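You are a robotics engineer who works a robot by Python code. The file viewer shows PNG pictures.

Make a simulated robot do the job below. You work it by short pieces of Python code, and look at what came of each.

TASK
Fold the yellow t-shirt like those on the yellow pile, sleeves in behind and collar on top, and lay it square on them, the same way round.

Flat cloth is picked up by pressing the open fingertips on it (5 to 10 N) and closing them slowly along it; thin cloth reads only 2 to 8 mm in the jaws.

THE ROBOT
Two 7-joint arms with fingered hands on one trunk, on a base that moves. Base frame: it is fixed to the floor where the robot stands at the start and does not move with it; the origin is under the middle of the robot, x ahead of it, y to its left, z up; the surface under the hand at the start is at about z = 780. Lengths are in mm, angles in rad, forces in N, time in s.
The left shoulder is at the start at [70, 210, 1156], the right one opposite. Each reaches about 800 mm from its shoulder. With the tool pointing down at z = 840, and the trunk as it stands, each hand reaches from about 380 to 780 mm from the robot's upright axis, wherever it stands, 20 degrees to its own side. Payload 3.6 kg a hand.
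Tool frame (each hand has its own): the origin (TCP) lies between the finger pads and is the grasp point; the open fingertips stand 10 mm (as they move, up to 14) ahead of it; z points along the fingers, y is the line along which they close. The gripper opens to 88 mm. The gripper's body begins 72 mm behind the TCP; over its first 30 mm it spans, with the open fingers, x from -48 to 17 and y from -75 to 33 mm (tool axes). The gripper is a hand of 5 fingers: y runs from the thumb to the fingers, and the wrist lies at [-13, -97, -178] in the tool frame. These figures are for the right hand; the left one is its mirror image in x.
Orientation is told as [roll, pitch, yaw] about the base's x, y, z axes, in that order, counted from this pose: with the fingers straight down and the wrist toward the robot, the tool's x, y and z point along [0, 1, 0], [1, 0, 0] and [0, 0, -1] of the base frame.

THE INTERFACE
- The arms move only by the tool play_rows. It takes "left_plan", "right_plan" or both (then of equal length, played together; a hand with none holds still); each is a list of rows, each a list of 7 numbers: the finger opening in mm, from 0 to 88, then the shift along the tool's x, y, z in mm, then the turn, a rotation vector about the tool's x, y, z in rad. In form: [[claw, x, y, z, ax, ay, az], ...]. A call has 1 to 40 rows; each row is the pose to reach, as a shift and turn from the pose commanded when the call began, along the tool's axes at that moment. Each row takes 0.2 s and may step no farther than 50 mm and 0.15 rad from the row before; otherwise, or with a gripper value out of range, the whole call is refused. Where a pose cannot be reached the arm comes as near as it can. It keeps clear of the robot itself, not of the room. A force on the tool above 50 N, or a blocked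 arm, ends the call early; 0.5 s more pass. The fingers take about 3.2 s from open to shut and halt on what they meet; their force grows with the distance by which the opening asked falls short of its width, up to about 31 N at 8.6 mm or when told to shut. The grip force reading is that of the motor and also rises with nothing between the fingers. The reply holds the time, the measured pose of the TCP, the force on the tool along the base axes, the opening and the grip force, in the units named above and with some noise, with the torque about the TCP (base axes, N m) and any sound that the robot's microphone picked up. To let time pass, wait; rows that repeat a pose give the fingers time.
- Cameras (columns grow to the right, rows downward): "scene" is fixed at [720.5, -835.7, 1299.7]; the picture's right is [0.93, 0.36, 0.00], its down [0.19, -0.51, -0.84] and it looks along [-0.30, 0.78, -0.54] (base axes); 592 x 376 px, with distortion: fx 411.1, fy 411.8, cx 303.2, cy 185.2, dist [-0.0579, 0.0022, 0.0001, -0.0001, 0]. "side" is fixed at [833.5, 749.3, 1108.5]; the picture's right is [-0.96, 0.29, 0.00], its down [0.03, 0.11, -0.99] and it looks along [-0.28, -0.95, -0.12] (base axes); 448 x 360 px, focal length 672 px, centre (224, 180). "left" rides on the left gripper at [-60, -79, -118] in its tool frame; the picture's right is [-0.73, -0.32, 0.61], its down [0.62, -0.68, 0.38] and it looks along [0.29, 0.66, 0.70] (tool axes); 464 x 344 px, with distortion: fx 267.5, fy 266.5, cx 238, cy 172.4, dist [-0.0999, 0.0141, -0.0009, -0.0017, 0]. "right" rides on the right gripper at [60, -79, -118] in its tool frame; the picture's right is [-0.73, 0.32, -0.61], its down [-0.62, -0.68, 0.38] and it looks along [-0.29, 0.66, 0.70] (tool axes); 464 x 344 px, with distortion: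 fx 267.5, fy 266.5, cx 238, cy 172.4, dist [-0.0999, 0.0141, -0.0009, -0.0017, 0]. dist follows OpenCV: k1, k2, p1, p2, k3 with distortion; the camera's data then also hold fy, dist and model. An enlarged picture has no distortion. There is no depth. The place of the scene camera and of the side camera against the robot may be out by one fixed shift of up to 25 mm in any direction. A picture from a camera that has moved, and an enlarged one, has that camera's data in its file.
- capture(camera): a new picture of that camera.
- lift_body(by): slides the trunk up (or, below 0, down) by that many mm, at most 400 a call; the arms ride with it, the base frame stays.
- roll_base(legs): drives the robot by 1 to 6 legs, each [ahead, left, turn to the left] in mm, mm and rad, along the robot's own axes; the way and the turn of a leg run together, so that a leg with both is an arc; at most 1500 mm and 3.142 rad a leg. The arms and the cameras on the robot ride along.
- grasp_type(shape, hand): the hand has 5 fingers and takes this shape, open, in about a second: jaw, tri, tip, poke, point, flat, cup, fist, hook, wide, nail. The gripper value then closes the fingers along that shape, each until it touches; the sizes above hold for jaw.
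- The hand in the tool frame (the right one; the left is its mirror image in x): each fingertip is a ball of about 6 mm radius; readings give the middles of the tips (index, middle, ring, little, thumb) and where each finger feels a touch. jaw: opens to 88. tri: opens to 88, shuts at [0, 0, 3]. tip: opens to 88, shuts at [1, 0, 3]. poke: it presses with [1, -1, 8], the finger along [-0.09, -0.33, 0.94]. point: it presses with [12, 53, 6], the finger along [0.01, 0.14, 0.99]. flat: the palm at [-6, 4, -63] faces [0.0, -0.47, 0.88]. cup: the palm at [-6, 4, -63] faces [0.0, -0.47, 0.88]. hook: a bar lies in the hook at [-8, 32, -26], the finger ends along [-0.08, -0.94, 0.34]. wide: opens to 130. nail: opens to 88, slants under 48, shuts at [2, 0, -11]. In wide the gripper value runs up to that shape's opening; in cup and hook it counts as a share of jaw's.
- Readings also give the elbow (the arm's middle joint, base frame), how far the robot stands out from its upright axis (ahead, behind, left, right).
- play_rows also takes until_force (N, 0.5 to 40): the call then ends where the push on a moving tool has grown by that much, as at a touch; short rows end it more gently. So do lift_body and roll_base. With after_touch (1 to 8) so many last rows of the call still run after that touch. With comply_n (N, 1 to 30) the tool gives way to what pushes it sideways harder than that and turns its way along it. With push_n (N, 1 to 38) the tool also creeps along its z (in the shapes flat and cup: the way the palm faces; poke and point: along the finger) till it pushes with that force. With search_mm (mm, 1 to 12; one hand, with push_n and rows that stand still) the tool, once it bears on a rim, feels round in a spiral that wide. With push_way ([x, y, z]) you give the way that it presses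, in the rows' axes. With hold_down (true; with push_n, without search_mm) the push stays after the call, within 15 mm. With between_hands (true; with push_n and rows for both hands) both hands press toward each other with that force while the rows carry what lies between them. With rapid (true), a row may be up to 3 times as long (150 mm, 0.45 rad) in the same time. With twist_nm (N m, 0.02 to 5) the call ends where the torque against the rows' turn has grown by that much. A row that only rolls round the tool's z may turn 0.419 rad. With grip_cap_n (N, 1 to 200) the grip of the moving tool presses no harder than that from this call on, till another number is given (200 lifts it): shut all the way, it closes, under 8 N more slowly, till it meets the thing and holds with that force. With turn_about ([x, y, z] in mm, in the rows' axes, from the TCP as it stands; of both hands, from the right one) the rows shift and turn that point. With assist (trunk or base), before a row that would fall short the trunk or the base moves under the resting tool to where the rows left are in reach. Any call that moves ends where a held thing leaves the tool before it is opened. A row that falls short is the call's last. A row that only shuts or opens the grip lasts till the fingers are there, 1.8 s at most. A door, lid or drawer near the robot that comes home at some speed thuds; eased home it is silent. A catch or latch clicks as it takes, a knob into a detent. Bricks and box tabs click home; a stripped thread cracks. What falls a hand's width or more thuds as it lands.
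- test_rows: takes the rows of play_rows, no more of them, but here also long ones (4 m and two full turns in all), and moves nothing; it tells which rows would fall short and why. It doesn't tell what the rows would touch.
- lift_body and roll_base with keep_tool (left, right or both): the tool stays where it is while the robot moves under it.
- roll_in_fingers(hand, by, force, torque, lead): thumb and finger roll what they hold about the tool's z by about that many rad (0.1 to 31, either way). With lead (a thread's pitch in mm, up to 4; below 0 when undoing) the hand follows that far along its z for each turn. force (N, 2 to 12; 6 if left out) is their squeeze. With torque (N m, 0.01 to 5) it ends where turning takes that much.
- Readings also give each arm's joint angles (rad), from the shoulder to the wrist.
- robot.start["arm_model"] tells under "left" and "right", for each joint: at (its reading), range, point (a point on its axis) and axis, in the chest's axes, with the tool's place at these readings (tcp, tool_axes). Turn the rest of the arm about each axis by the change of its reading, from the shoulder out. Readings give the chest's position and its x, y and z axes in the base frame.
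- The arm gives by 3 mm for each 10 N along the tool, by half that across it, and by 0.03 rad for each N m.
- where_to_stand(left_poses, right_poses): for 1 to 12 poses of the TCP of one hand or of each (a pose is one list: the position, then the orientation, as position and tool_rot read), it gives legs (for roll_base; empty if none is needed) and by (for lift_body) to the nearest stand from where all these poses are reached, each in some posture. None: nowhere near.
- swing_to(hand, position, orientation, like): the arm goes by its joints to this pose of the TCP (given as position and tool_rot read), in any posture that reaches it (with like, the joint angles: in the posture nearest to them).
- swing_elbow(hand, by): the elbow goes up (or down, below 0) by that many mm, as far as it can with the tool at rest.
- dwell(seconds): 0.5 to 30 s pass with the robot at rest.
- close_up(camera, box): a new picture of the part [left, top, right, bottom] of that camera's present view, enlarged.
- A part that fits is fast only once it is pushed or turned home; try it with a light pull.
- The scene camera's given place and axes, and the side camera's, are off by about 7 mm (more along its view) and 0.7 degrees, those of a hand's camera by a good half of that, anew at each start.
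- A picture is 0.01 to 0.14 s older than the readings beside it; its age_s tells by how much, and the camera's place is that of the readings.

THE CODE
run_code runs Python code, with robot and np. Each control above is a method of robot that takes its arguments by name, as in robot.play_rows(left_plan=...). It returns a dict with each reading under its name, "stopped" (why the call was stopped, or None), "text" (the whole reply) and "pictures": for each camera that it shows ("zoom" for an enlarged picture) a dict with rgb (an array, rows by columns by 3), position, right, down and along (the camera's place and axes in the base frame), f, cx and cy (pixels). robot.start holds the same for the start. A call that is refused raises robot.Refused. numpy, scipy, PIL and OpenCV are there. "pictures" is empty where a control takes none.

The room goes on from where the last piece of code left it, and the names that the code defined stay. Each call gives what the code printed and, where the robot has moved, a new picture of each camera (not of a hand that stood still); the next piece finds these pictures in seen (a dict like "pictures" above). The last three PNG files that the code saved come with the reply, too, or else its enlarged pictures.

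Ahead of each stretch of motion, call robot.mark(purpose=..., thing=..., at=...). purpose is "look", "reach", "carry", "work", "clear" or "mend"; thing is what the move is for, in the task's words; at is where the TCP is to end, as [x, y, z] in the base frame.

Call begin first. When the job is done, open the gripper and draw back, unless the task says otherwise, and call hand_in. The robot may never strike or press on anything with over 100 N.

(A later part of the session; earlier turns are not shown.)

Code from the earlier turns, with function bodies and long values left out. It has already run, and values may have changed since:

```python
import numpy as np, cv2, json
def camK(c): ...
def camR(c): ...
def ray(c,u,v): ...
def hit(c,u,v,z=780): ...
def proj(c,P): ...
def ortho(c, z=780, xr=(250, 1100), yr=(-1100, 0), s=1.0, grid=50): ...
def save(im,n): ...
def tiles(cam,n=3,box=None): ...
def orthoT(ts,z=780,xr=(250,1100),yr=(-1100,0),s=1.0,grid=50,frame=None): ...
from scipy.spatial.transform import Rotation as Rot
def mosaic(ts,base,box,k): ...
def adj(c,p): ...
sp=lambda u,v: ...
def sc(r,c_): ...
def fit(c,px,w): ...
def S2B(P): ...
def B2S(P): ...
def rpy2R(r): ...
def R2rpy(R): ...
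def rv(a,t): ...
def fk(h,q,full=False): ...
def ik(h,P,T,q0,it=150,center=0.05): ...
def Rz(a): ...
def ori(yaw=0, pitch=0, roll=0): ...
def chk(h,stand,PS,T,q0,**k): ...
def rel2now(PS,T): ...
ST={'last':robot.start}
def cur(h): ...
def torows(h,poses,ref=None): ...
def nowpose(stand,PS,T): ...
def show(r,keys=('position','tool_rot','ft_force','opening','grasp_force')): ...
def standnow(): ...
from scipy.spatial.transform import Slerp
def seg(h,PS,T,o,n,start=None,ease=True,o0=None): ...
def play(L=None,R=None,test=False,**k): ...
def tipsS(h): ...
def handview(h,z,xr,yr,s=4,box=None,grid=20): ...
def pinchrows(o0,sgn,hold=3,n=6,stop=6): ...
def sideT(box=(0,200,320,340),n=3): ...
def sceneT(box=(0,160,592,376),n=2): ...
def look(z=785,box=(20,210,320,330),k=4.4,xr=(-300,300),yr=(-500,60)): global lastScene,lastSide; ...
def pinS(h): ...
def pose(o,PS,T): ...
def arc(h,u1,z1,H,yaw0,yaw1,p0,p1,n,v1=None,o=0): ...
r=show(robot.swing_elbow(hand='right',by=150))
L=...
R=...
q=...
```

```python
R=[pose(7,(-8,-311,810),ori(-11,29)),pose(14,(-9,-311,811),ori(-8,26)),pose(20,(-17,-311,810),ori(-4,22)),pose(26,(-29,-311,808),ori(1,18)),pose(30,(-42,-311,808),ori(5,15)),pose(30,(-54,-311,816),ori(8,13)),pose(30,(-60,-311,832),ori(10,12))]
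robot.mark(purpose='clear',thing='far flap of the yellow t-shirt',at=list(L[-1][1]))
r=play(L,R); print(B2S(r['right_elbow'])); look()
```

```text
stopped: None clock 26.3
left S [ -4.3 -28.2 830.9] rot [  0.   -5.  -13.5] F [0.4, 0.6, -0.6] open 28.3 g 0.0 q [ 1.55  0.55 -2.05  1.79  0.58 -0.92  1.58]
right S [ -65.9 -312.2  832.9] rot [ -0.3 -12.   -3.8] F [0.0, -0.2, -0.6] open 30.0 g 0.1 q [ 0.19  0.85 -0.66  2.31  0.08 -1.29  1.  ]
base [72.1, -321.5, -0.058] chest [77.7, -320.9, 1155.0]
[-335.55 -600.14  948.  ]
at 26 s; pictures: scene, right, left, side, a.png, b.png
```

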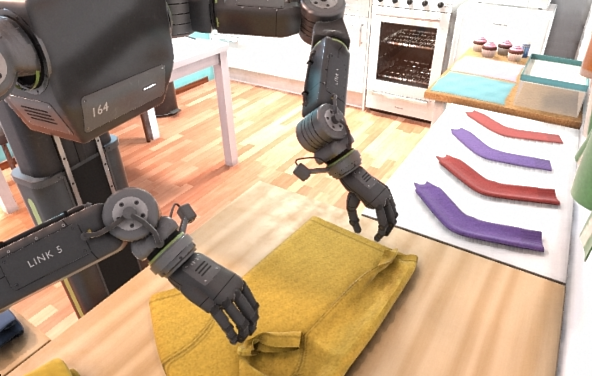

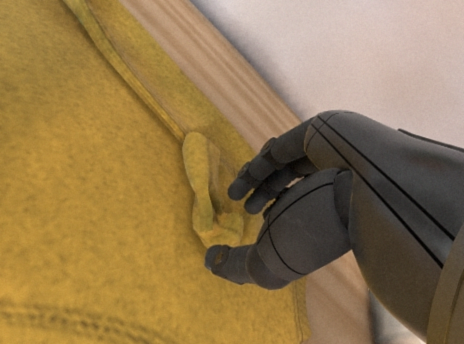

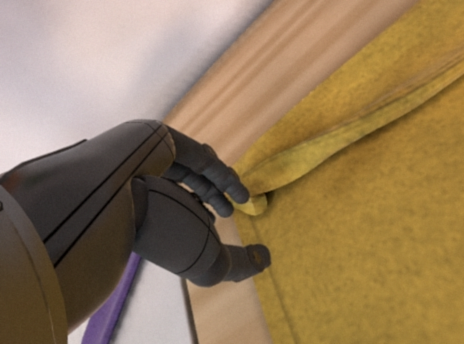

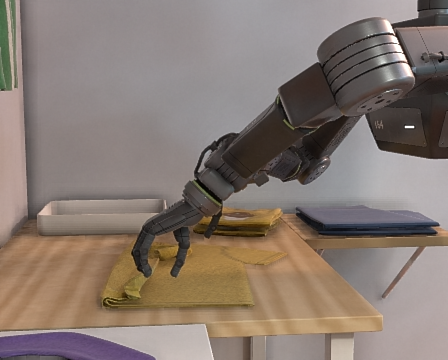

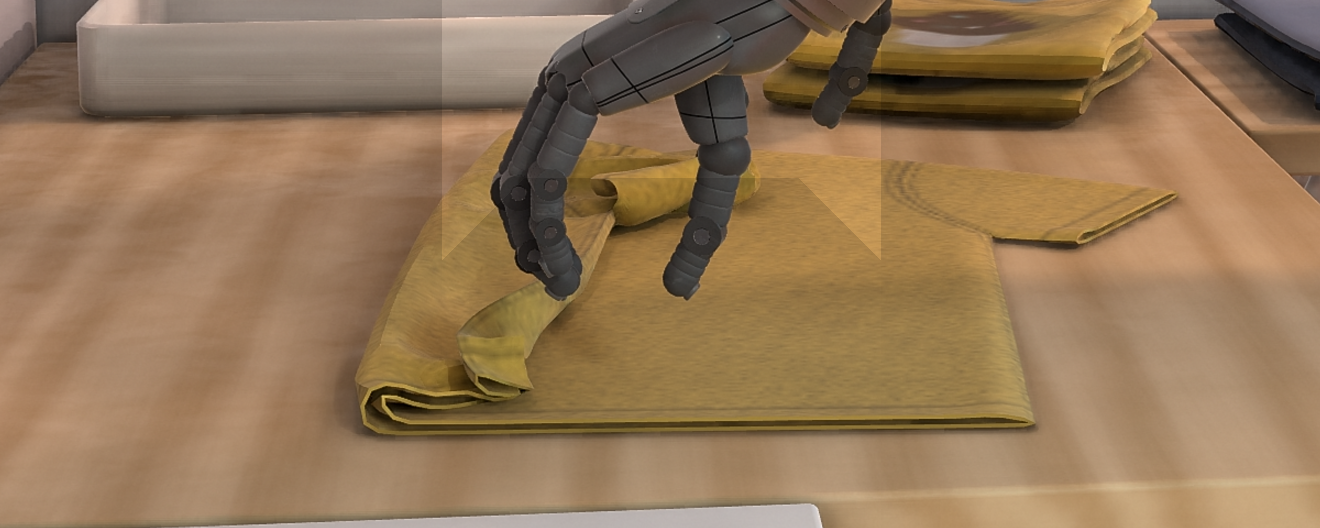

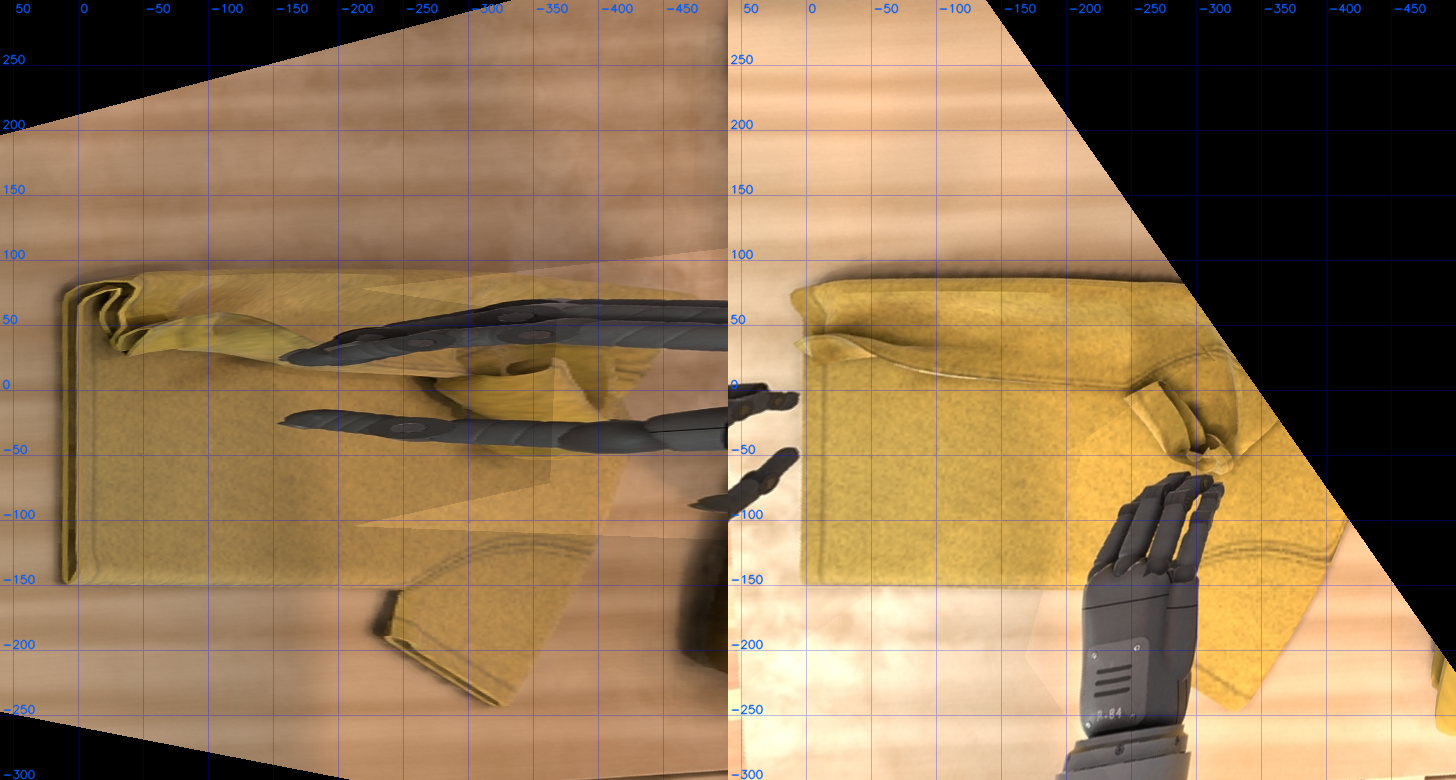

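```python
z=robot.close_up(camera='scene',box=[220,290,355,376])
z=robot.close_up(camera='scene',box=[335,225,445,300])
z=robot.close_up(camera='right',box=[140,110,320,300])
```

```text
at 26 s; pictures: 147_zoom.png, 148_zoom.png, 149_zoom.png
```

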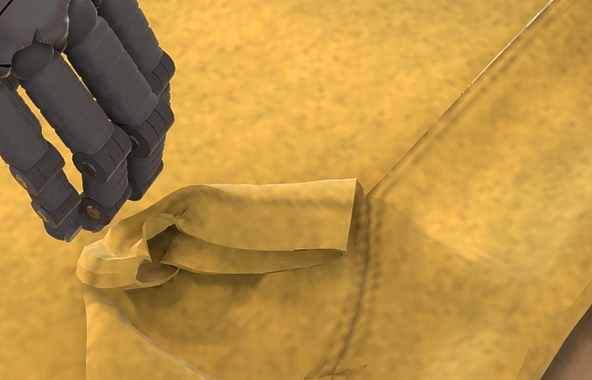

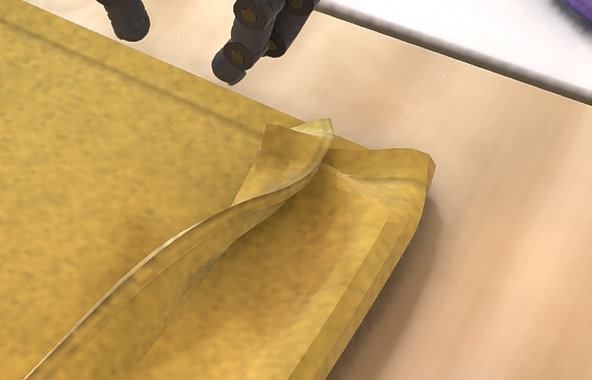

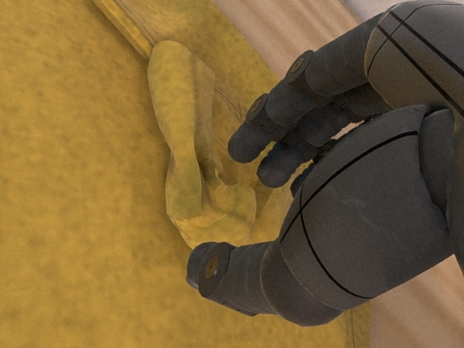

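```python
def pathchk(h,stand,poses,q0,center=0.05,verbose=False,it=40):
    q=np.array(q0); worst=0; out=[]
    for PS,T in poses:
        q,e,er,el=chk(h,stand,PS,T,q,it=it,center=center); out.append((q.copy(),e,er,el))
        if verbose: print('  ',h,np.array(PS).round(),q,round(e,1),round(er,2),el.round())
    return out
Lp=[((40,-25,803),ori()),((-20,-25,803),ori()),((-133,-28,790),ori()),((-90,-28,820),ori(0,-10)),((-60,-28,805),ori(0,-20)),((-10,-28,805),ori(0,-10))]
Rp=[((-15,-310,803),ori(-25)),((-80,-275,803),ori(-25)),((-205,-312,790),ori(-18)),((-90,-312,880),ori(0,-10)),((5,-312,815),ori(15,-20)),((60,-312,810),ori(15,-10))]
for stand in [(-610,-200,10,1240),(-600,-200,0,1240),(-590,-170,-5,1260),(-580,-200,0,1280)]:
    print(stand)
    pathchk('left',stand,Lp,ST['last']['left_joint angles'],verbose=True)
    pathchk('right',stand,Rp,ST['last']['right_joint angles'],verbose=True)
```

```text
(-610, -200, 10, 1240)
   left [ 40 -25 803] [ 1.21  0.09 -1.94  0.66  1.12 -0.52  0.84] 0.0 0.0 [-299.   69. 1123.]
   left [-20 -25 803] [ 1.22  0.32 -1.89  1.16  0.7  -0.68  1.24] 0.0 0.0 [-318.  140. 1129.]
   left [-133  -28  790] [ 1.08  0.57 -1.83  1.67  0.34 -0.94  1.48] 0.0 0.0 [-370.  202. 1105.]
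   left [-90 -28 820] [ 1.2   0.47 -1.78  1.46  0.8  -0.93  1.15] 0.0 0.0 [-339.  178. 1131.]
   left [-60 -28 805] [ 1.19  0.29 -1.72  1.07  1.13 -0.95  0.78] 0.0 0.0 [-316.  129. 1123.]
   left [-10 -28 805] [ 1.15  0.22 -1.66  0.92  0.99 -0.81  0.78] 0.0 0.0 [-313.  108. 1113.]
   right [ -15 -310  803] [ 0.47  0.37 -0.65  1.43 -0.04 -1.36  1.19] 0.0 0.0 [-340. -459.  991.]
   right [ -80 -275  803] [ 0.15 -0.04 -0.24  1.65 -0.48 -1.37  0.84] 0.0 0.0 [-439. -362.  942.]
   right [-205 -312  790] [-0.3   0.04 -0.24  2.07 -0.46 -1.28  0.74] 0.0 0.0 [-568. -411.  939.]
   right [ -90 -312  880] [ 0.32 -0.39  0.51  1.89 -0.5  -1.4  -0.46] 99.6 0.22 [-412. -272.  974.]
   right [   5 -312  815] [ 0.69 -0.26  0.57  1.11 -0.41 -1.36 -0.45] 0.0 0.0 [-311. -294. 1025.]
   right [  60 -312  810] [ 0.76 -0.16  0.53  0.9  -0.27 -1.11 -0.43] 0.0 0.0 [-289. -319. 1036.]
(-600, -200, 0, 1240)
   left [ 40 -25 803] [ 1.26  0.45 -1.96  1.09  0.8  -0.6   1.25] 0.0 0.0 [-261.  121. 1143.]
   left [-20 -25 803] [ 1.19  0.62 -1.85  1.43  0.54 -0.78  1.4 ] 0.0 0.0 [-289.  169. 1133.]
   left [-133  -28  790] [ 1.    0.81 -1.78  1.84  0.24 -1.01  1.59] 0.0 0.0 [-340.  215. 1110.]
   left [-90 -28 820] [ 1.14  0.75 -1.73  1.68  0.69 -0.98  1.28] 0.0 0.0 [-312.  199. 1134.]
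   left [-60 -28 805] [ 1.16  0.6  -1.7   1.36  1.03 -0.97  0.97] 0.0 0.0 [-287.  162. 1129.]
   left [-10 -28 805] [ 1.12  0.55 -1.65  1.25  0.86 -0.86  1.  ] 0.0 0.0 [-284.  149. 1119.]
   right [ -15 -310  803] [ 0.59  0.2  -0.8   1.29 -0.05 -1.32  1.17] 0.0 0.0 [-347. -449.  998.]
   right [ -80 -275  803] [ 0.26 -0.03 -0.5   1.53 -0.42 -1.39  0.95] 0.0 0.0 [-428. -386.  952.]
   right [-205 -312  790] [-0.17  0.12 -0.48  1.99 -0.43 -1.33  0.82] 0.0 0.0 [-557. -433.  934.]
   right [ -90 -312  880] [ 0.22 -0.39  0.07  1.76 -0.36 -1.4  -0.13] 19.2 0.07 [-441. -294.  970.]
   right [   5 -312  815] [ 0.72 -0.23  0.17  0.9  -0.21 -1.31 -0.26] 0.0 0.0 [-313. -344. 1034.]
   right [  60 -312  810] [ 0.85 -0.16  0.13  0.61 -0.09 -1.   -0.24] 0.0 0.0 [-284. -363. 1063.]
(-590, -170, -5, 1260)
   left [ 40 -25 803] [ 1.21  0.53 -1.95  1.18  0.64 -0.66  1.43] 0.0 0.0 [-236.  143. 1153.]
   left [-20 -25 803] [ 1.12  0.68 -1.83  1.49  0.43 -0.83  1.53] 0.0 0.0 [-262.  185. 1141.]
   left [-133  -28  790] [ 0.91  0.82 -1.77  1.86  0.15 -1.07  1.7 ] 0.0 0.0 [-309.  225. 1115.]
   left [-90 -28 820] [ 1.06  0.79 -1.7   1.73  0.59 -1.02  1.4 ] 0.0 0.0 [-283.  214. 1140.]
   left [-60 -28 805] [ 1.09  0.67 -1.68  1.44  0.93 -0.98  1.1 ] 0.0 0.0 [-262.  181. 1137.]
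   left [-10 -28 805] [ 1.06  0.62 -1.63  1.33  0.75 -0.89  1.14] 0.0 0.0 [-260.  169. 1128.]
   right [ -15 -310  803] [ 0.57  0.15 -0.8   1.21 -0.08 -1.22  1.11] 0.0 0.0 [-361. -425. 1014.]
   right [ -80 -275  803] [ 0.4   0.16 -0.82  1.47 -0.19 -1.37  1.17] 0.0 0.0 [-405. -424.  987.]
   right [-205 -312  790] [ 0.05  0.42 -0.8   1.93 -0.25 -1.35  1.14] 0.0 0.0 [-516. -493.  974.]
   right [ -90 -312  880] [ 0.73  0.54 -1.06  1.72  0.52 -1.36  0.9 ] 0.0 0.0 [-358. -535. 1065.]
   right [   5 -312  815] [ 0.97  0.17 -1.14  0.76  0.89 -1.05  0.21] 0.0 0.0 [-284. -431. 1098.]
   right [  60 -312  810] [ 1.07 -0.07 -1.04  0.19  1.   -0.71 -0.13] 0.8 0.0 [-264. -362. 1128.]
(-580, -200, 0, 1280)
   left [ 40 -25 803] [ 1.18  0.44 -1.96  1.06  0.67 -0.57  1.36] 0.0 0.0 [-249.  118. 1159.]
   left [-20 -25 803] [ 1.08  0.61 -1.83  1.39  0.42 -0.75  1.47] 0.0 0.0 [-279.  165. 1148.]
   left [-133  -28  790] [ 0.87  0.79 -1.76  1.78  0.12 -0.98  1.63] 0.0 0.0 [-334.  209. 1124.]
   left [-90 -28 820] [ 1.02  0.74 -1.71  1.65  0.58 -0.95  1.32] 0.0 0.0 [-303.  197. 1148.]
   left [-60 -28 805] [ 1.06  0.6  -1.68  1.34  0.93 -0.93  1.01] 0.0 0.0 [-278.  160. 1145.]
   left [-10 -28 805] [ 1.02  0.55 -1.62  1.23  0.76 -0.82  1.04] 0.0 0.0 [-276.  146. 1134.]
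   right [ -15 -310  803] [ 0.49  0.17 -0.76  1.25 -0.14 -1.24  1.19] 0.0 0.0 [-349. -442. 1022.]
   right [ -80 -275  803] [ 0.32  0.15 -0.78  1.48 -0.27 -1.37  1.23] 0.0 0.0 [-395. -436.  997.]
   right [-205 -312  790] [-0.06  0.37 -0.76  1.9  -0.36 -1.33  1.19] 0.0 0.0 [-507. -501.  987.]
   right [ -90 -312  880] [ 0.64  0.57 -1.04  1.78  0.43 -1.37  0.99] 0.0 0.0 [-338. -552. 1071.]
   right [   5 -312  815] [ 0.89  0.26 -1.12  0.9   0.81 -1.06  0.34] 0.0 0.0 [-269. -462. 1100.]
   right [  60 -312  810] [ 0.94  0.15 -1.09  0.61  0.83 -0.79  0.2 ] 0.0 0.0 [-257. -428. 1110.]
at 26 s; pictures: none, as the robot has not moved
```

```python
def leg_to(u,v,hd):
    s=standnow(); th=np.radians(hd-s[2]); d=Rz(-np.radians(s[2])-th/2)@np.array([u-s[0],v-s[1],0])
    if abs(th)>1e-3: d=d*(th/2)/np.sin(th/2)
    return [float(d[0]),float(d[1]),float(th)]
lg=leg_to(-585,-190,-2); print(lg)
robot.mark(purpose='reach',thing='near side of the yellow t-shirt',at=list(S2B((-20,-130,950))))
r=show(robot.lift_body(by=120))
r=show(robot.roll_base(legs=[lg])); print(standnow(),B2S(r['right_elbow']))
```

```text
[-46.36776451086909, 13.756651851635104, -0.2082987044142419]
stopped: None clock 28.2
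left S [ -3.8 -28.  950.4] rot [  0.   -5.  -13.5] F [0.2, 0.5, -0.9] open 28.3 g 0.1 q [ 1.55  0.55 -2.05  1.78  0.58 -0.92  1.58]
right S [ -66.7 -312.1  951.9] rot [ -0.3 -11.9  -3.8] F [0.2, -0.1, -0.6] open 30.0 g 0.1 q [ 0.19  0.86 -0.67  2.31  0.08 -1.28  1.  ]
base [72.1, -321.5, -0.058] chest [77.7, -320.8, 1275.5]
stopped: None clock 30.2
left S [ -26.7 -133.   950.7] rot [  0.   -5.  -25.6] F [-0.2, 0.4, 0.0] open 28.3 g 0.0 q [ 1.55  0.55 -2.04  1.78  0.58 -0.92  1.58]
right S [-147.2 -397.5  952.6] rot [ -0.3 -11.9 -15.9] F [-0.1, -0.3, 0.5] open 30.0 g 0.0 q [ 0.19  0.86 -0.67  2.31  0.08 -1.29  1.  ]
base [27.6, -298.6, -0.274] chest [34.9, -299.8, 1275.4]
(np.float64(-584.4473854210635), np.float64(-190.09296061265147), np.float64(-2.1096574861079858), np.float64(1275.4)) [-470.57 -624.69 1069.  ]
at 30 s; pictures: scene, right, left, side
```

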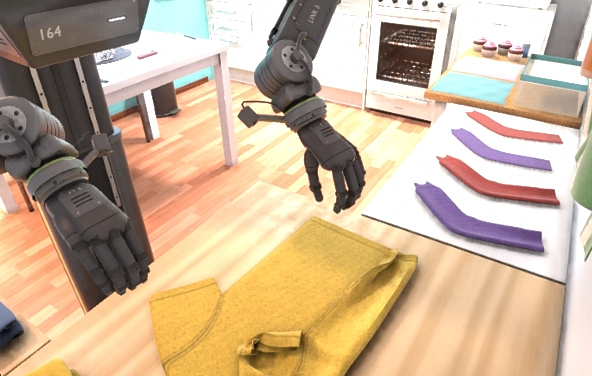

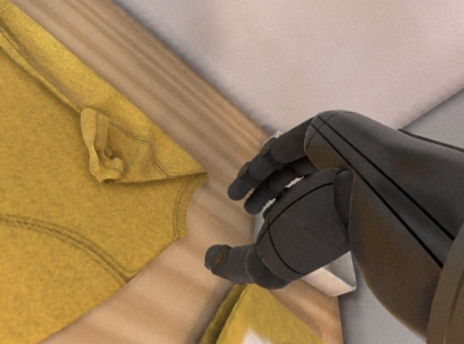

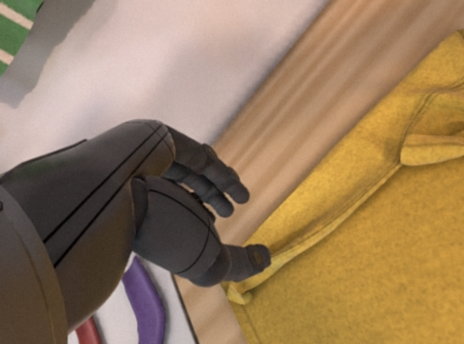

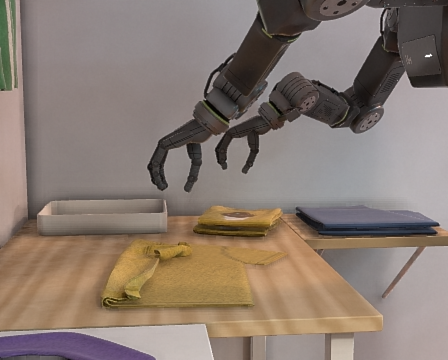

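```python
look(z=792)
TR2=tiles('right',2,(0,0,260,344)); TL2=tiles('left',2,(200,0,464,344))
save(np.hstack([orthoT(TR2,795,xr=(-270,150),yr=(-480,-150),s=2,frame=S2B,grid=25),orthoT(TL2,795,xr=(-270,150),yr=(-400,30),s=2,frame=S2B,grid=25)]),'c.png')
```

```text
at 30 s; pictures: a.png, b.png, c.png
```

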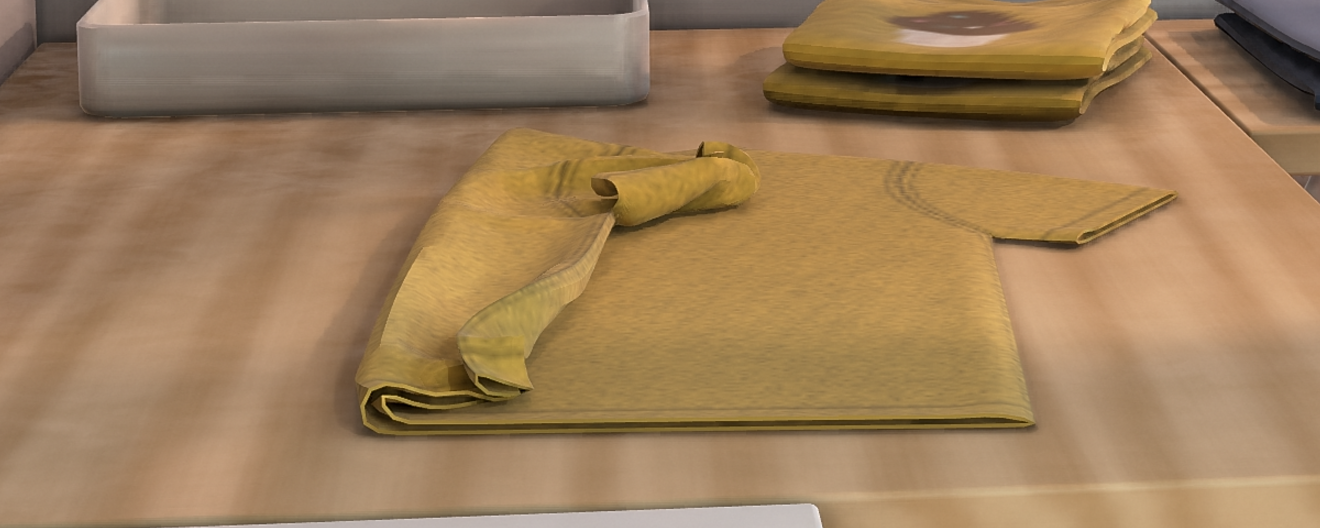

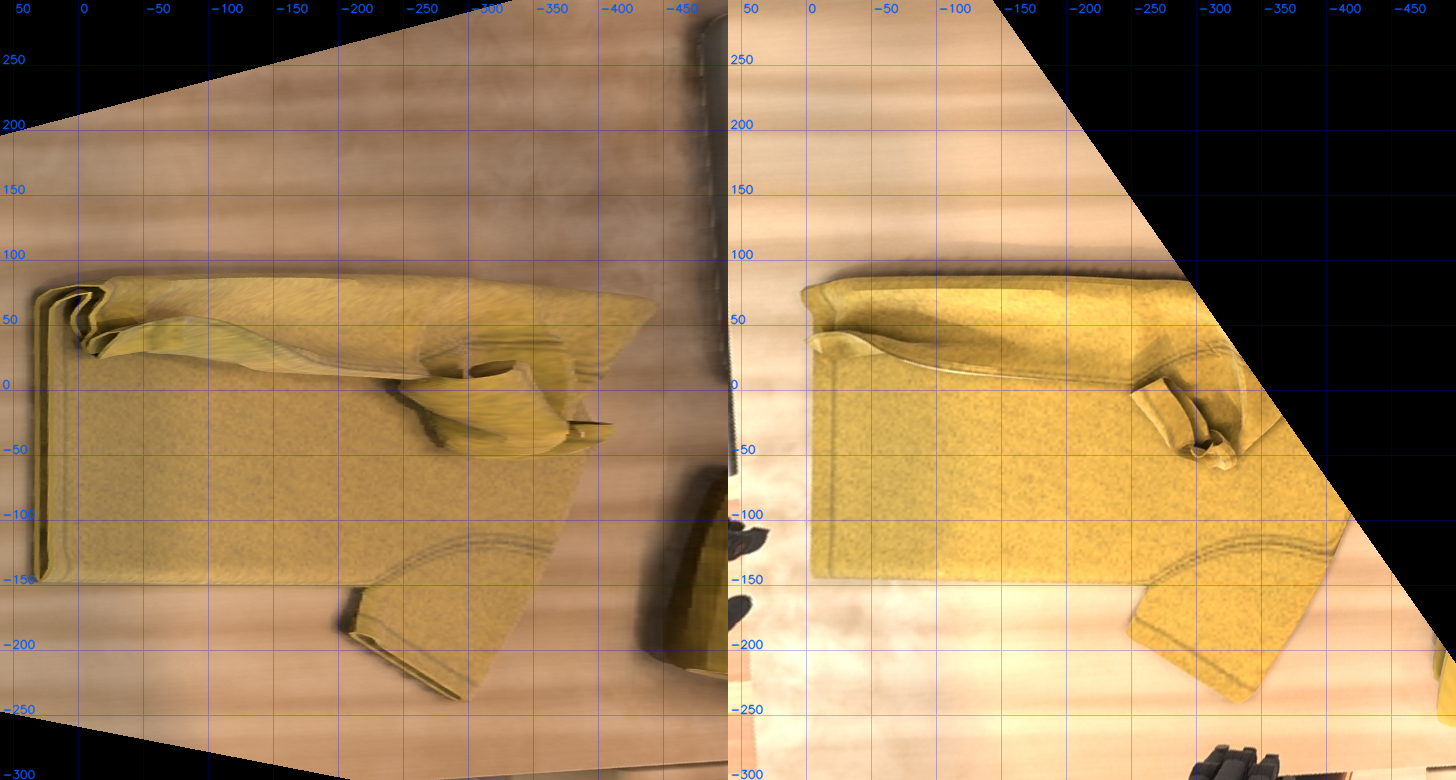

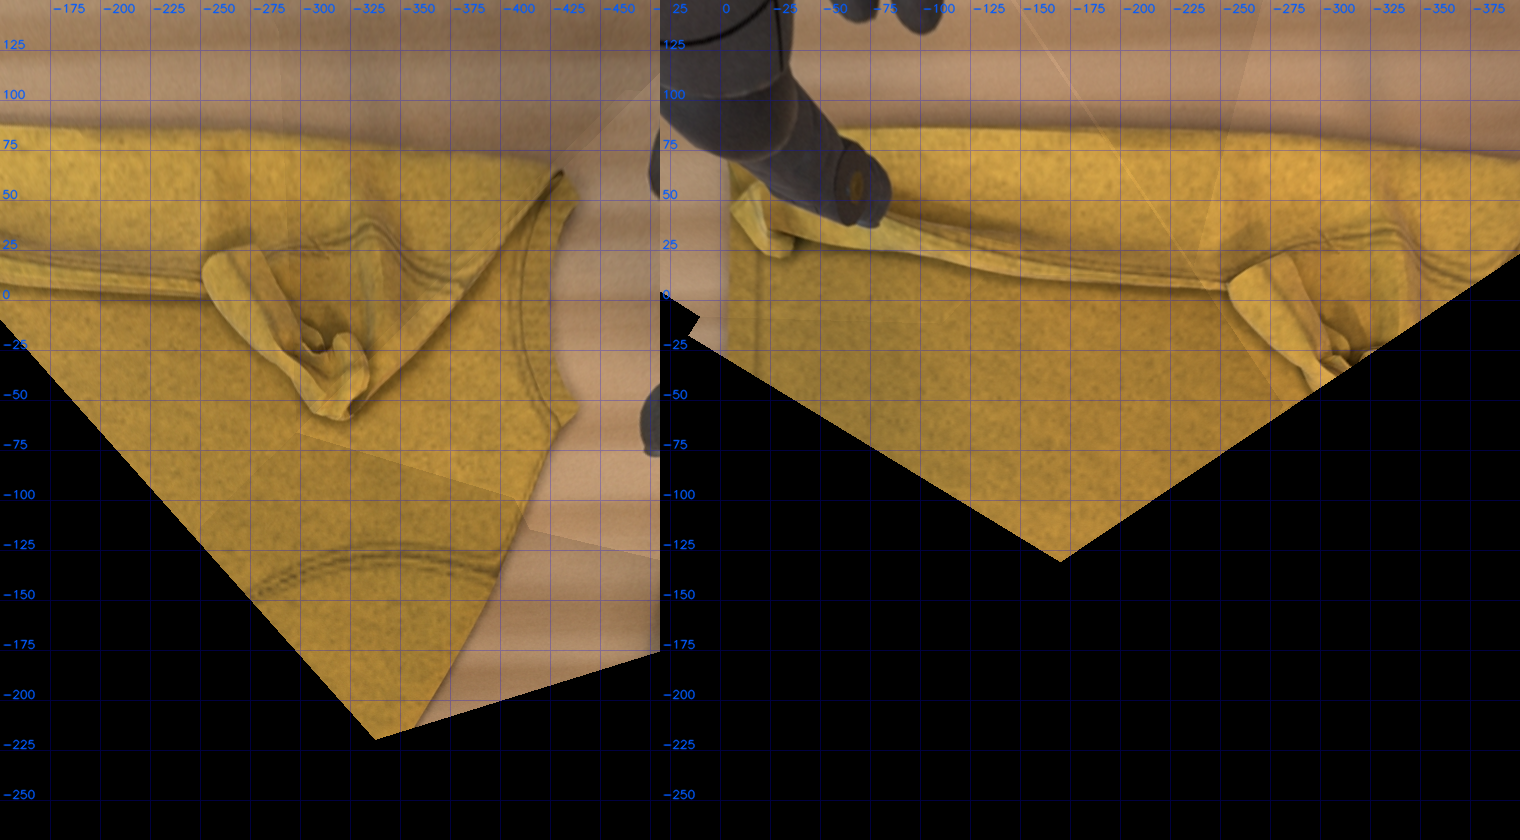

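```python
def mid(h,o,PS,T):
    off=np.array([9.5 if h=='left' else -9.5,o/2+6,3.]); return (o,S2B(PS)-T@off,T)
def chain(h,keys,start=None):
    # keys: (pose,n); smooth spline through the keys
    from scipy.interpolate import PchipInterpolator as PI
    p0,R0=start or cur(h); o0=ST['last'][h+'_opening']
    t=np.cumsum([0]+[n for _,n in keys]); P=np.array([p0]+[k[1] for k,_ in keys]); O=[o0]+[k[0] for k,_ in keys]
    sl=Slerp(t,Rot.from_matrix([R0]+[k[2] for k,_ in keys])); f=PI(t,P)
    return [(float(np.clip(np.interp(i,t,O),0,88)),f(i),sl(i).as_matrix()) for i in range(1,t[-1]+1)]
def elbows(h,poses,stand=None,every=2,center=0.02):
    q=np.array(ST['last'][h+'_joint angles'])
    for i,(o,P,T) in enumerate(poses):
        q,e,er,el=chk(h,stand or standnow(),B2S(P),T,q,it=30,center=center)
        if i%every==0 or i==len(poses)-1: print('  ',h,i,B2S(P).round(),q,round(e,1),el.round())
L=chain('left',[(mid('left',40,(64,-32,835),ori(0,0)),7),(mid('left',40,(62,-32,803),ori(0,0)),3),(mid('left',40,(30,-32,799),ori(0,0)),3),(mid('left',40,(-5,-32,797),ori(0,0)),3),(mid('left',34,(-40,-28,830),ori(0,0)),3)])
R=chain('right',[(mid('right',60,(16,-318,835),ori(-22,0)),7),(mid('right',60,(12,-316,801),ori(-25,0)),3),(mid('right',60,(-28,-296,799),ori(-25,0)),3),(mid('right',60,(-70,-276,797),ori(-25,0)),3),(mid('right',44,(-110,-285,830),ori(-22,0)),3)])
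elbows('right',R)
t=play(L,R,test=True)
```

```text
right 0 [-115. -375.  933.] [ 0.29  0.7  -0.73  2.14  0.05 -1.32  0.98] 0.0 [-440. -587. 1046.]
   right 2 [ -62. -336.  898.] [ 0.42  0.46 -0.79  1.82 -0.   -1.34  1.  ] 0.0 [-394. -523. 1026.]
   right 4 [ -26. -308.  866.] [ 0.51  0.28 -0.81  1.53 -0.04 -1.32  1.05] 0.0 [-362. -473. 1024.]
   right 6 [ -14. -296.  838.] [ 0.56  0.17 -0.8   1.32 -0.07 -1.31  1.11] 0.0 [-347. -440. 1027.]
   right 8 [ -15. -294.  810.] [ 0.54  0.14 -0.81  1.22 -0.11 -1.24  1.17] 0.0 [-349. -429. 1024.]
   right 10 [ -25. -288.  803.] [ 0.52  0.13 -0.82  1.23 -0.14 -1.25  1.21] 0.0 [-355. -425. 1020.]
   right 12 [ -57. -272.  802.] [ 0.44  0.14 -0.84  1.35 -0.19 -1.33  1.24] 0.0 [-375. -427. 1008.]
   right 14 [ -86. -255.  800.] [ 0.38  0.12 -0.86  1.43 -0.25 -1.38  1.26] 0.0 [-394. -422.  998.]
   right 16 [-110. -255.  805.] [ 0.26  0.11 -0.78  1.55 -0.33 -1.4   1.19] 0.0 [-425. -419.  985.]
   right 18 [-132. -266.  833.] [ 0.07 -0.   -0.56  1.74 -0.47 -1.4   0.9 ] 0.0 [-478. -386.  972.]
every row is in reach
left fingertips at the last pose, as now bent (base frame): [[595.0, -284.0, 830.0], [599.0, -271.0, 829.0], [602.0, -257.0, 833.0], [607.0, -245.0, 843.0], [557.0, -270.0, 830.0]]
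right fingertips at the last pose, as now bent (base frame): [[476.0, -487.0, 830.0], [468.0, -499.0, 830.0], [460.0, -510.0, 833.0], [454.0, -522.0, 843.0], [438.0, -466.0, 831.0]]
at 30 s; pictures: scene, side
```

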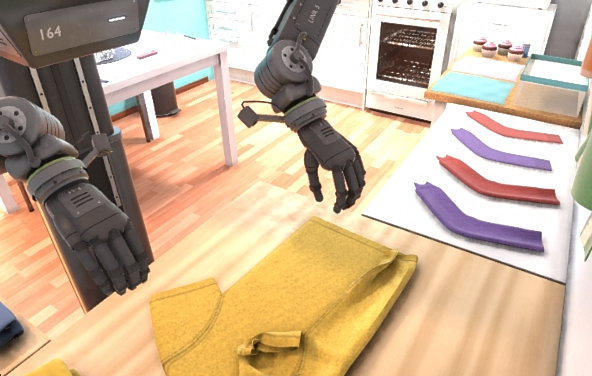

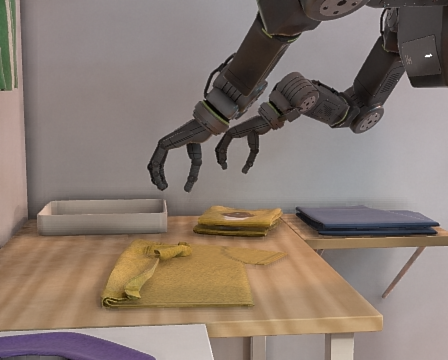

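```python
R=chain('right',[(mid('right',60,(16,-318,835),ori(-18,0)),7),(mid('right',60,(12,-316,801),ori(-20,0)),3),(mid('right',60,(-28,-297,799),ori(-20,0)),3),(mid('right',60,(-70,-279,797),ori(-18,0)),3),(mid('right',44,(-110,-292,830),ori(-15,0)),3)])
robot.mark(purpose='mend',thing='curled cuff and hem corner of the yellow t-shirt',at=list(L[-1][1]))
r=play(L,R); look(z=792)
```

```text
stopped: None clock 35.2
left S [-63.5 -36.8 833.3] rot [  0.    0.  -13.8] F [0.1, 0.0, 0.2] open 34.1 g 0.0 q [ 1.29  0.68 -2.08  1.7   0.38 -0.89  1.75]
right S [-134.6 -274.8  832.9] rot [  0.1   0.1 -28.7] F [-0.1, -0.4, 0.2] open 43.7 g 0.0 q [ 0.16  0.21 -0.72  1.8  -0.26 -1.41  0.98]
base [27.6, -298.6, -0.274] chest [34.7, -298.5, 1275.7]
at 35 s; pictures: scene, right, left, side, a.png, b.png
```

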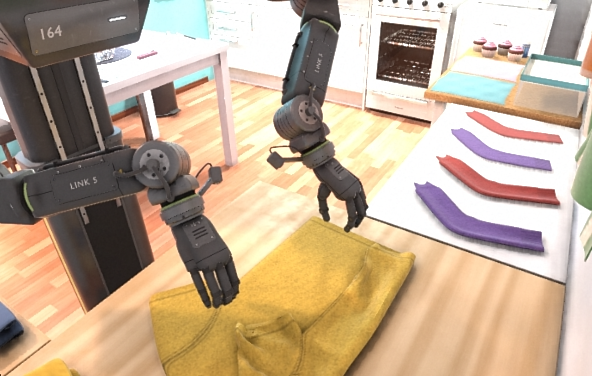

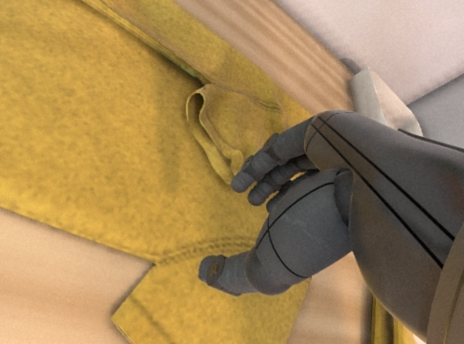

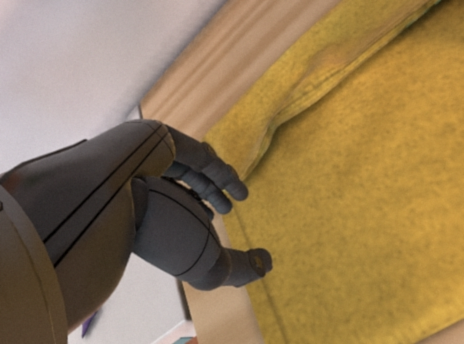

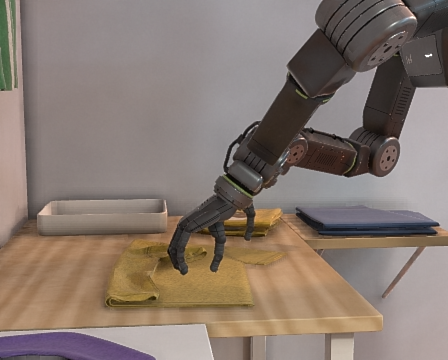

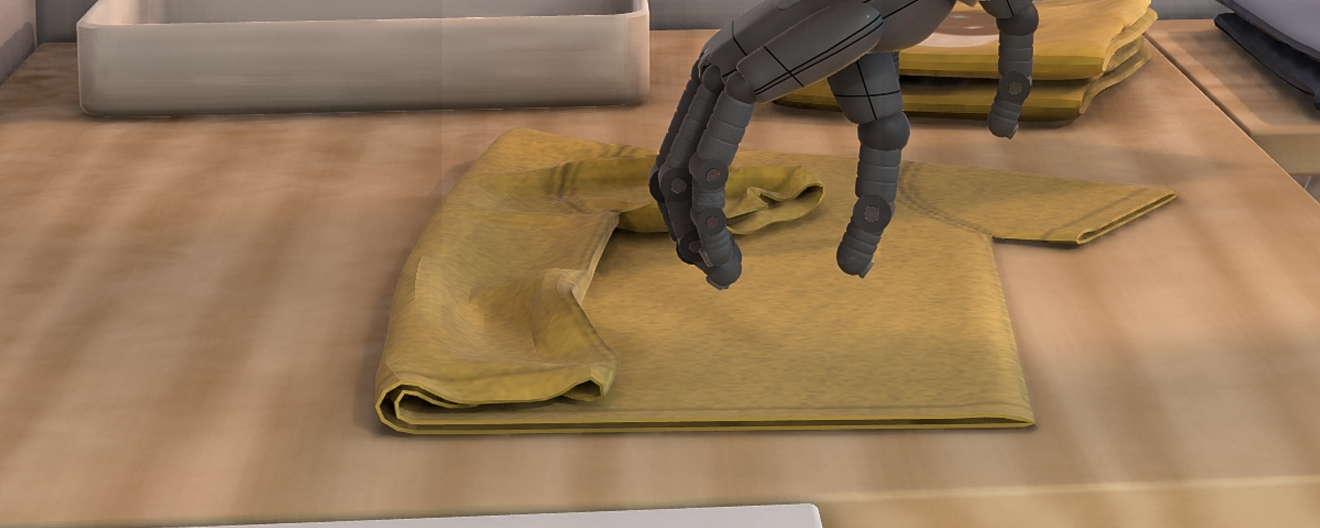

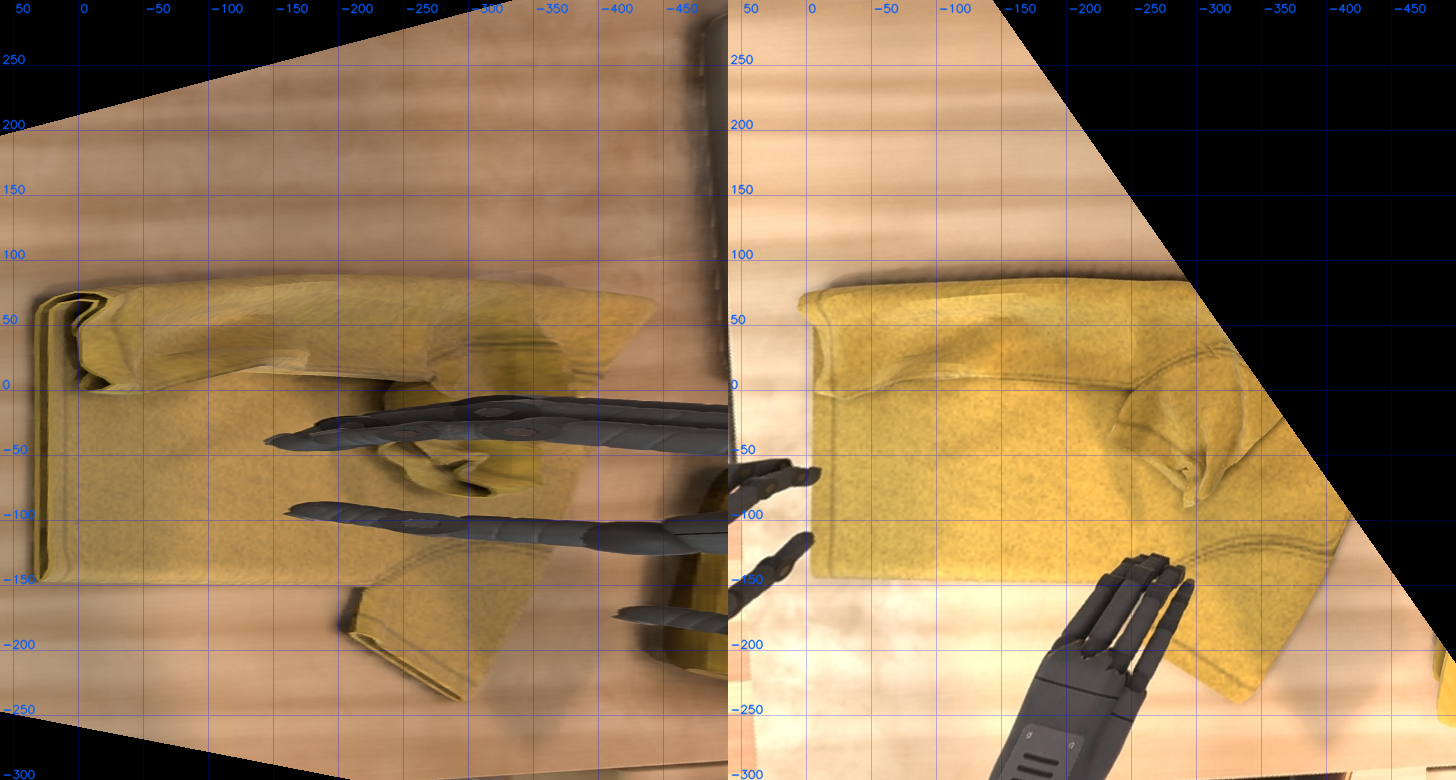

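```python
L=chain('left',[((22,S2B((-115,-29,822)),ori(0,0)),3),((22,S2B((-129,-28,806)),ori(0,0)),2)])
R=chain('right',[((28,S2B((-192,-308,822)),ori(-15,0)),3),((28,S2B((-208,-317,806)),ori(-15,0)),2)])
t=play(L,R,test=True)
if 'short' not in t['text']:
    robot.mark(purpose='reach',thing='near hem corner and near sleeve of the yellow t-shirt',at=list(S2B((-129,-28,791))))
    r=play(L,R); print(B2S(r['right_elbow']))
    save(handview('left',784,(-200,-40),(-150,50)),'a.png')
    save(handview('right',784,(-280,-120),(-400,-200)),'b.png')
    print(tipsS('left'),tipsS('right'))
```

```text
every row is in reach
left fingertips at the last pose, as now bent (base frame): [[537.0, -261.0, 803.0], [540.0, -248.0, 803.0], [544.0, -234.0, 806.0], [548.0, -222.0, 816.0], [492.0, -245.0, 804.0]]
right fingertips at the last pose, as now bent (base frame): [[397.0, -521.0, 803.0], [391.0, -533.0, 803.0], [385.0, -546.0, 806.0], [379.0, -558.0, 816.0], [345.0, -498.0, 803.0]]
stopped: None clock 36.8
left S [-129.4  -29.7  806. ] rot [  0.    0.  -13.8] F [0.3, 0.1, 0.0] open 21.6 g 0.2 q [ 1.18  0.76 -2.1   1.85  0.18 -0.99  1.88]
right S [-208.2 -317.1  806.6] rot [ -0.2  -0.2 -28.6] F [-0.2, -0.4, -0.2] open 27.4 g 0.0 q [-0.17  0.24 -0.55  1.98 -0.38 -1.27  0.87]
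base [27.6, -298.6, -0.274] chest [33.9, -298.4, 1275.0]
[-555.31 -457.98  974.  ]
[[-112.37  -34.71  802.5 ]
 [-112.63  -20.01  803.5 ]
 [-111.09   -6.51  805.7 ]
 [-110.45    5.98  815.6 ]
 [-146.05  -30.32  804.1 ]] [[-188.55 -316.98  804.14]
 [-191.01 -330.51  803.59]
 [-194.87 -344.17  806.03]
 [-196.73 -357.61  815.97]
 [-228.04 -311.42  803.44]]
at 37 s; pictures: scene, right, left, side, a.png, b.png
```

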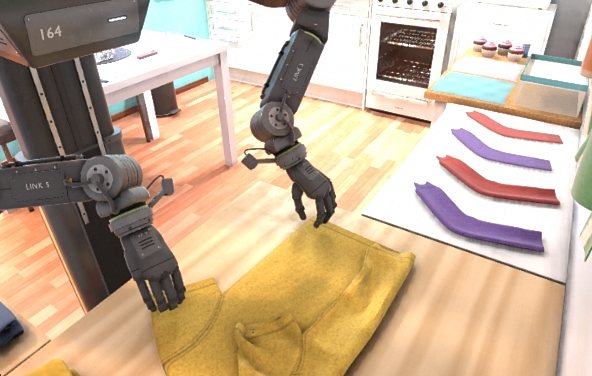

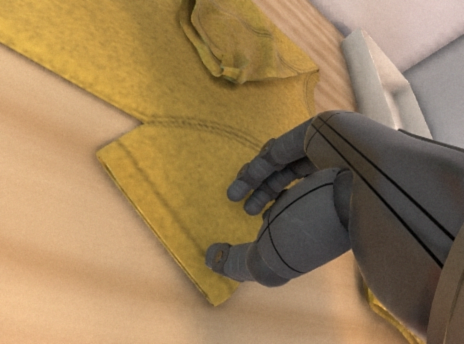

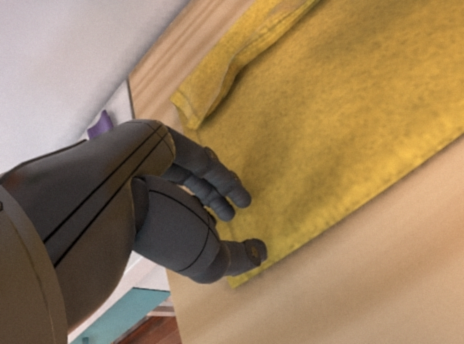

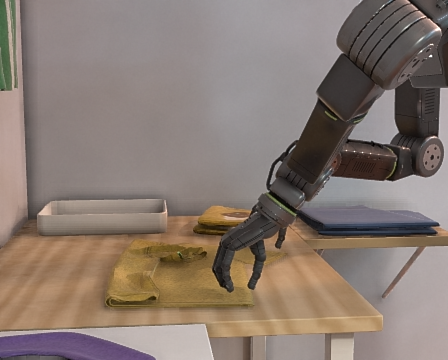

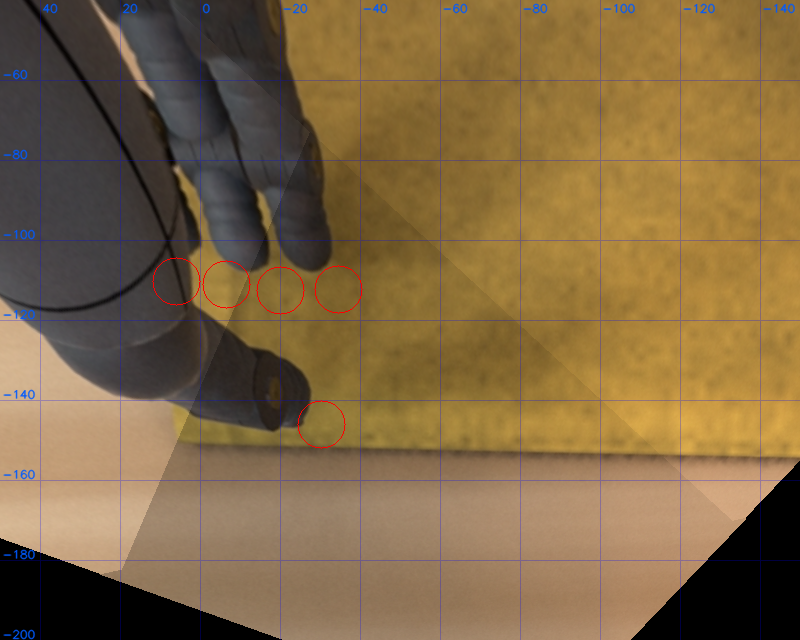

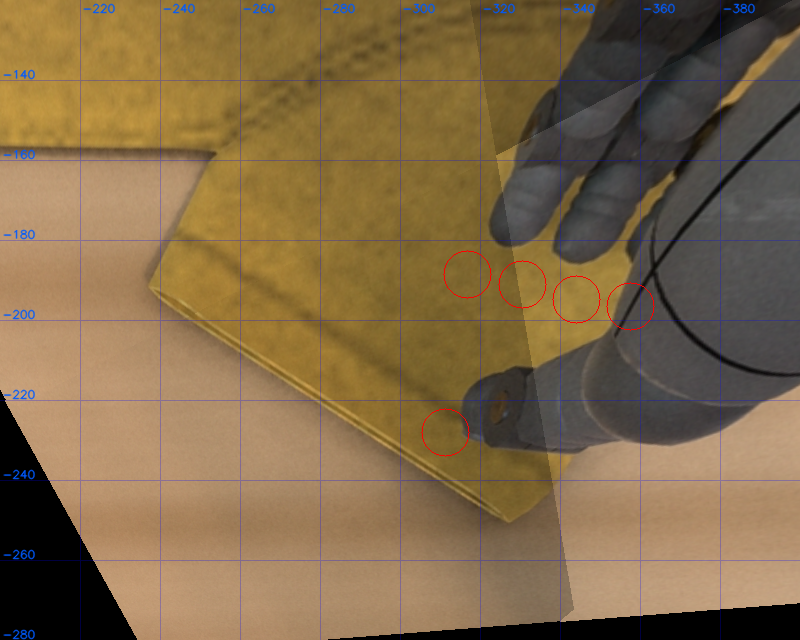

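```python
def presspinch(h,PS,o0,shift=0,dz=(.55,.95,1),hold=4,n=5,T=None):
    p0,R0=cur(h); d=R0.T@(S2B(PS)-p0); w=np.zeros(3) if T is None else Rot.from_matrix(R0.T@T).as_rotvec()
    rows=[[o0,d[0]*min(1,k*1.5),d[1]*min(1,k*1.5),d[2]*k,*(w*min(1,k*1.5))] for k in dz]+[[o0,*d,*w]]*hold
    for i in range(1,n+1):
        rows=rows+[[o0*(1-i/n),d[0],d[1]+shift*i/n,d[2],*w]]
    rows=rows+[rows[-1]]
    return [[float(x) for x in r_] for r_ in rows]
robot.mark(purpose='work',thing='near hem corner and near sleeve of the yellow t-shirt',at=list(S2B((-130,-21,790))))
r=show(robot.play_rows(left_plan=presspinch('left',(-132.5,-21,795),22,3),right_plan=presspinch('right',(-214,-311.5,795),28,3),push_n=6.5))
print(r['left_fingertips'],r['right_fingertips'],pinS('left'),pinS('right'))
z=robot.close_up(camera='side',box=[190,240,300,328])
z=robot.close_up(camera='left',box=[160,150,320,300])
z=robot.close_up(camera='right',box=[120,130,320,300])
```

```text
stopped: None clock 40.9
left S [-129.9  -20.   790.7] rot [ -0.1  -0.3 -13.8] F [0.3, 1.3, 7.9] open 2.6 g 30.5 q [ 1.13  0.76 -2.09  1.8   0.13 -0.95  1.89]
right S [-211.4 -312.   790.3] rot [ -0.1  -0.4 -28.6] F [-1.0, -0.2, 7.3] open 4.3 g 31.2 q [-0.18  0.22 -0.56  1.92 -0.41 -1.22  0.89]
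base [27.5, -298.6, -0.274] chest [31.7, -297.6, 1275.1]
[[-6.2, 8.8, 4.0], [8.5, 4.0, 1.3], [23.7, 2.2, -0.1], [36.2, 4.6, -8.9], [-2.3, -1.9, 0.4]] [[3.6, 8.4, 1.9], [-8.2, 6.4, 2.5], [-22.7, 3.5, 0.9], [-35.6, 4.7, -10.8], [-0.1, -1.3, -0.8]] [-123.93  -20.05  788.73] [-205.63 -313.56  788.34]
at 41 s; pictures: scene, right, left, side, 203_zoom.png, 204_zoom.png, 205_zoom.png
```

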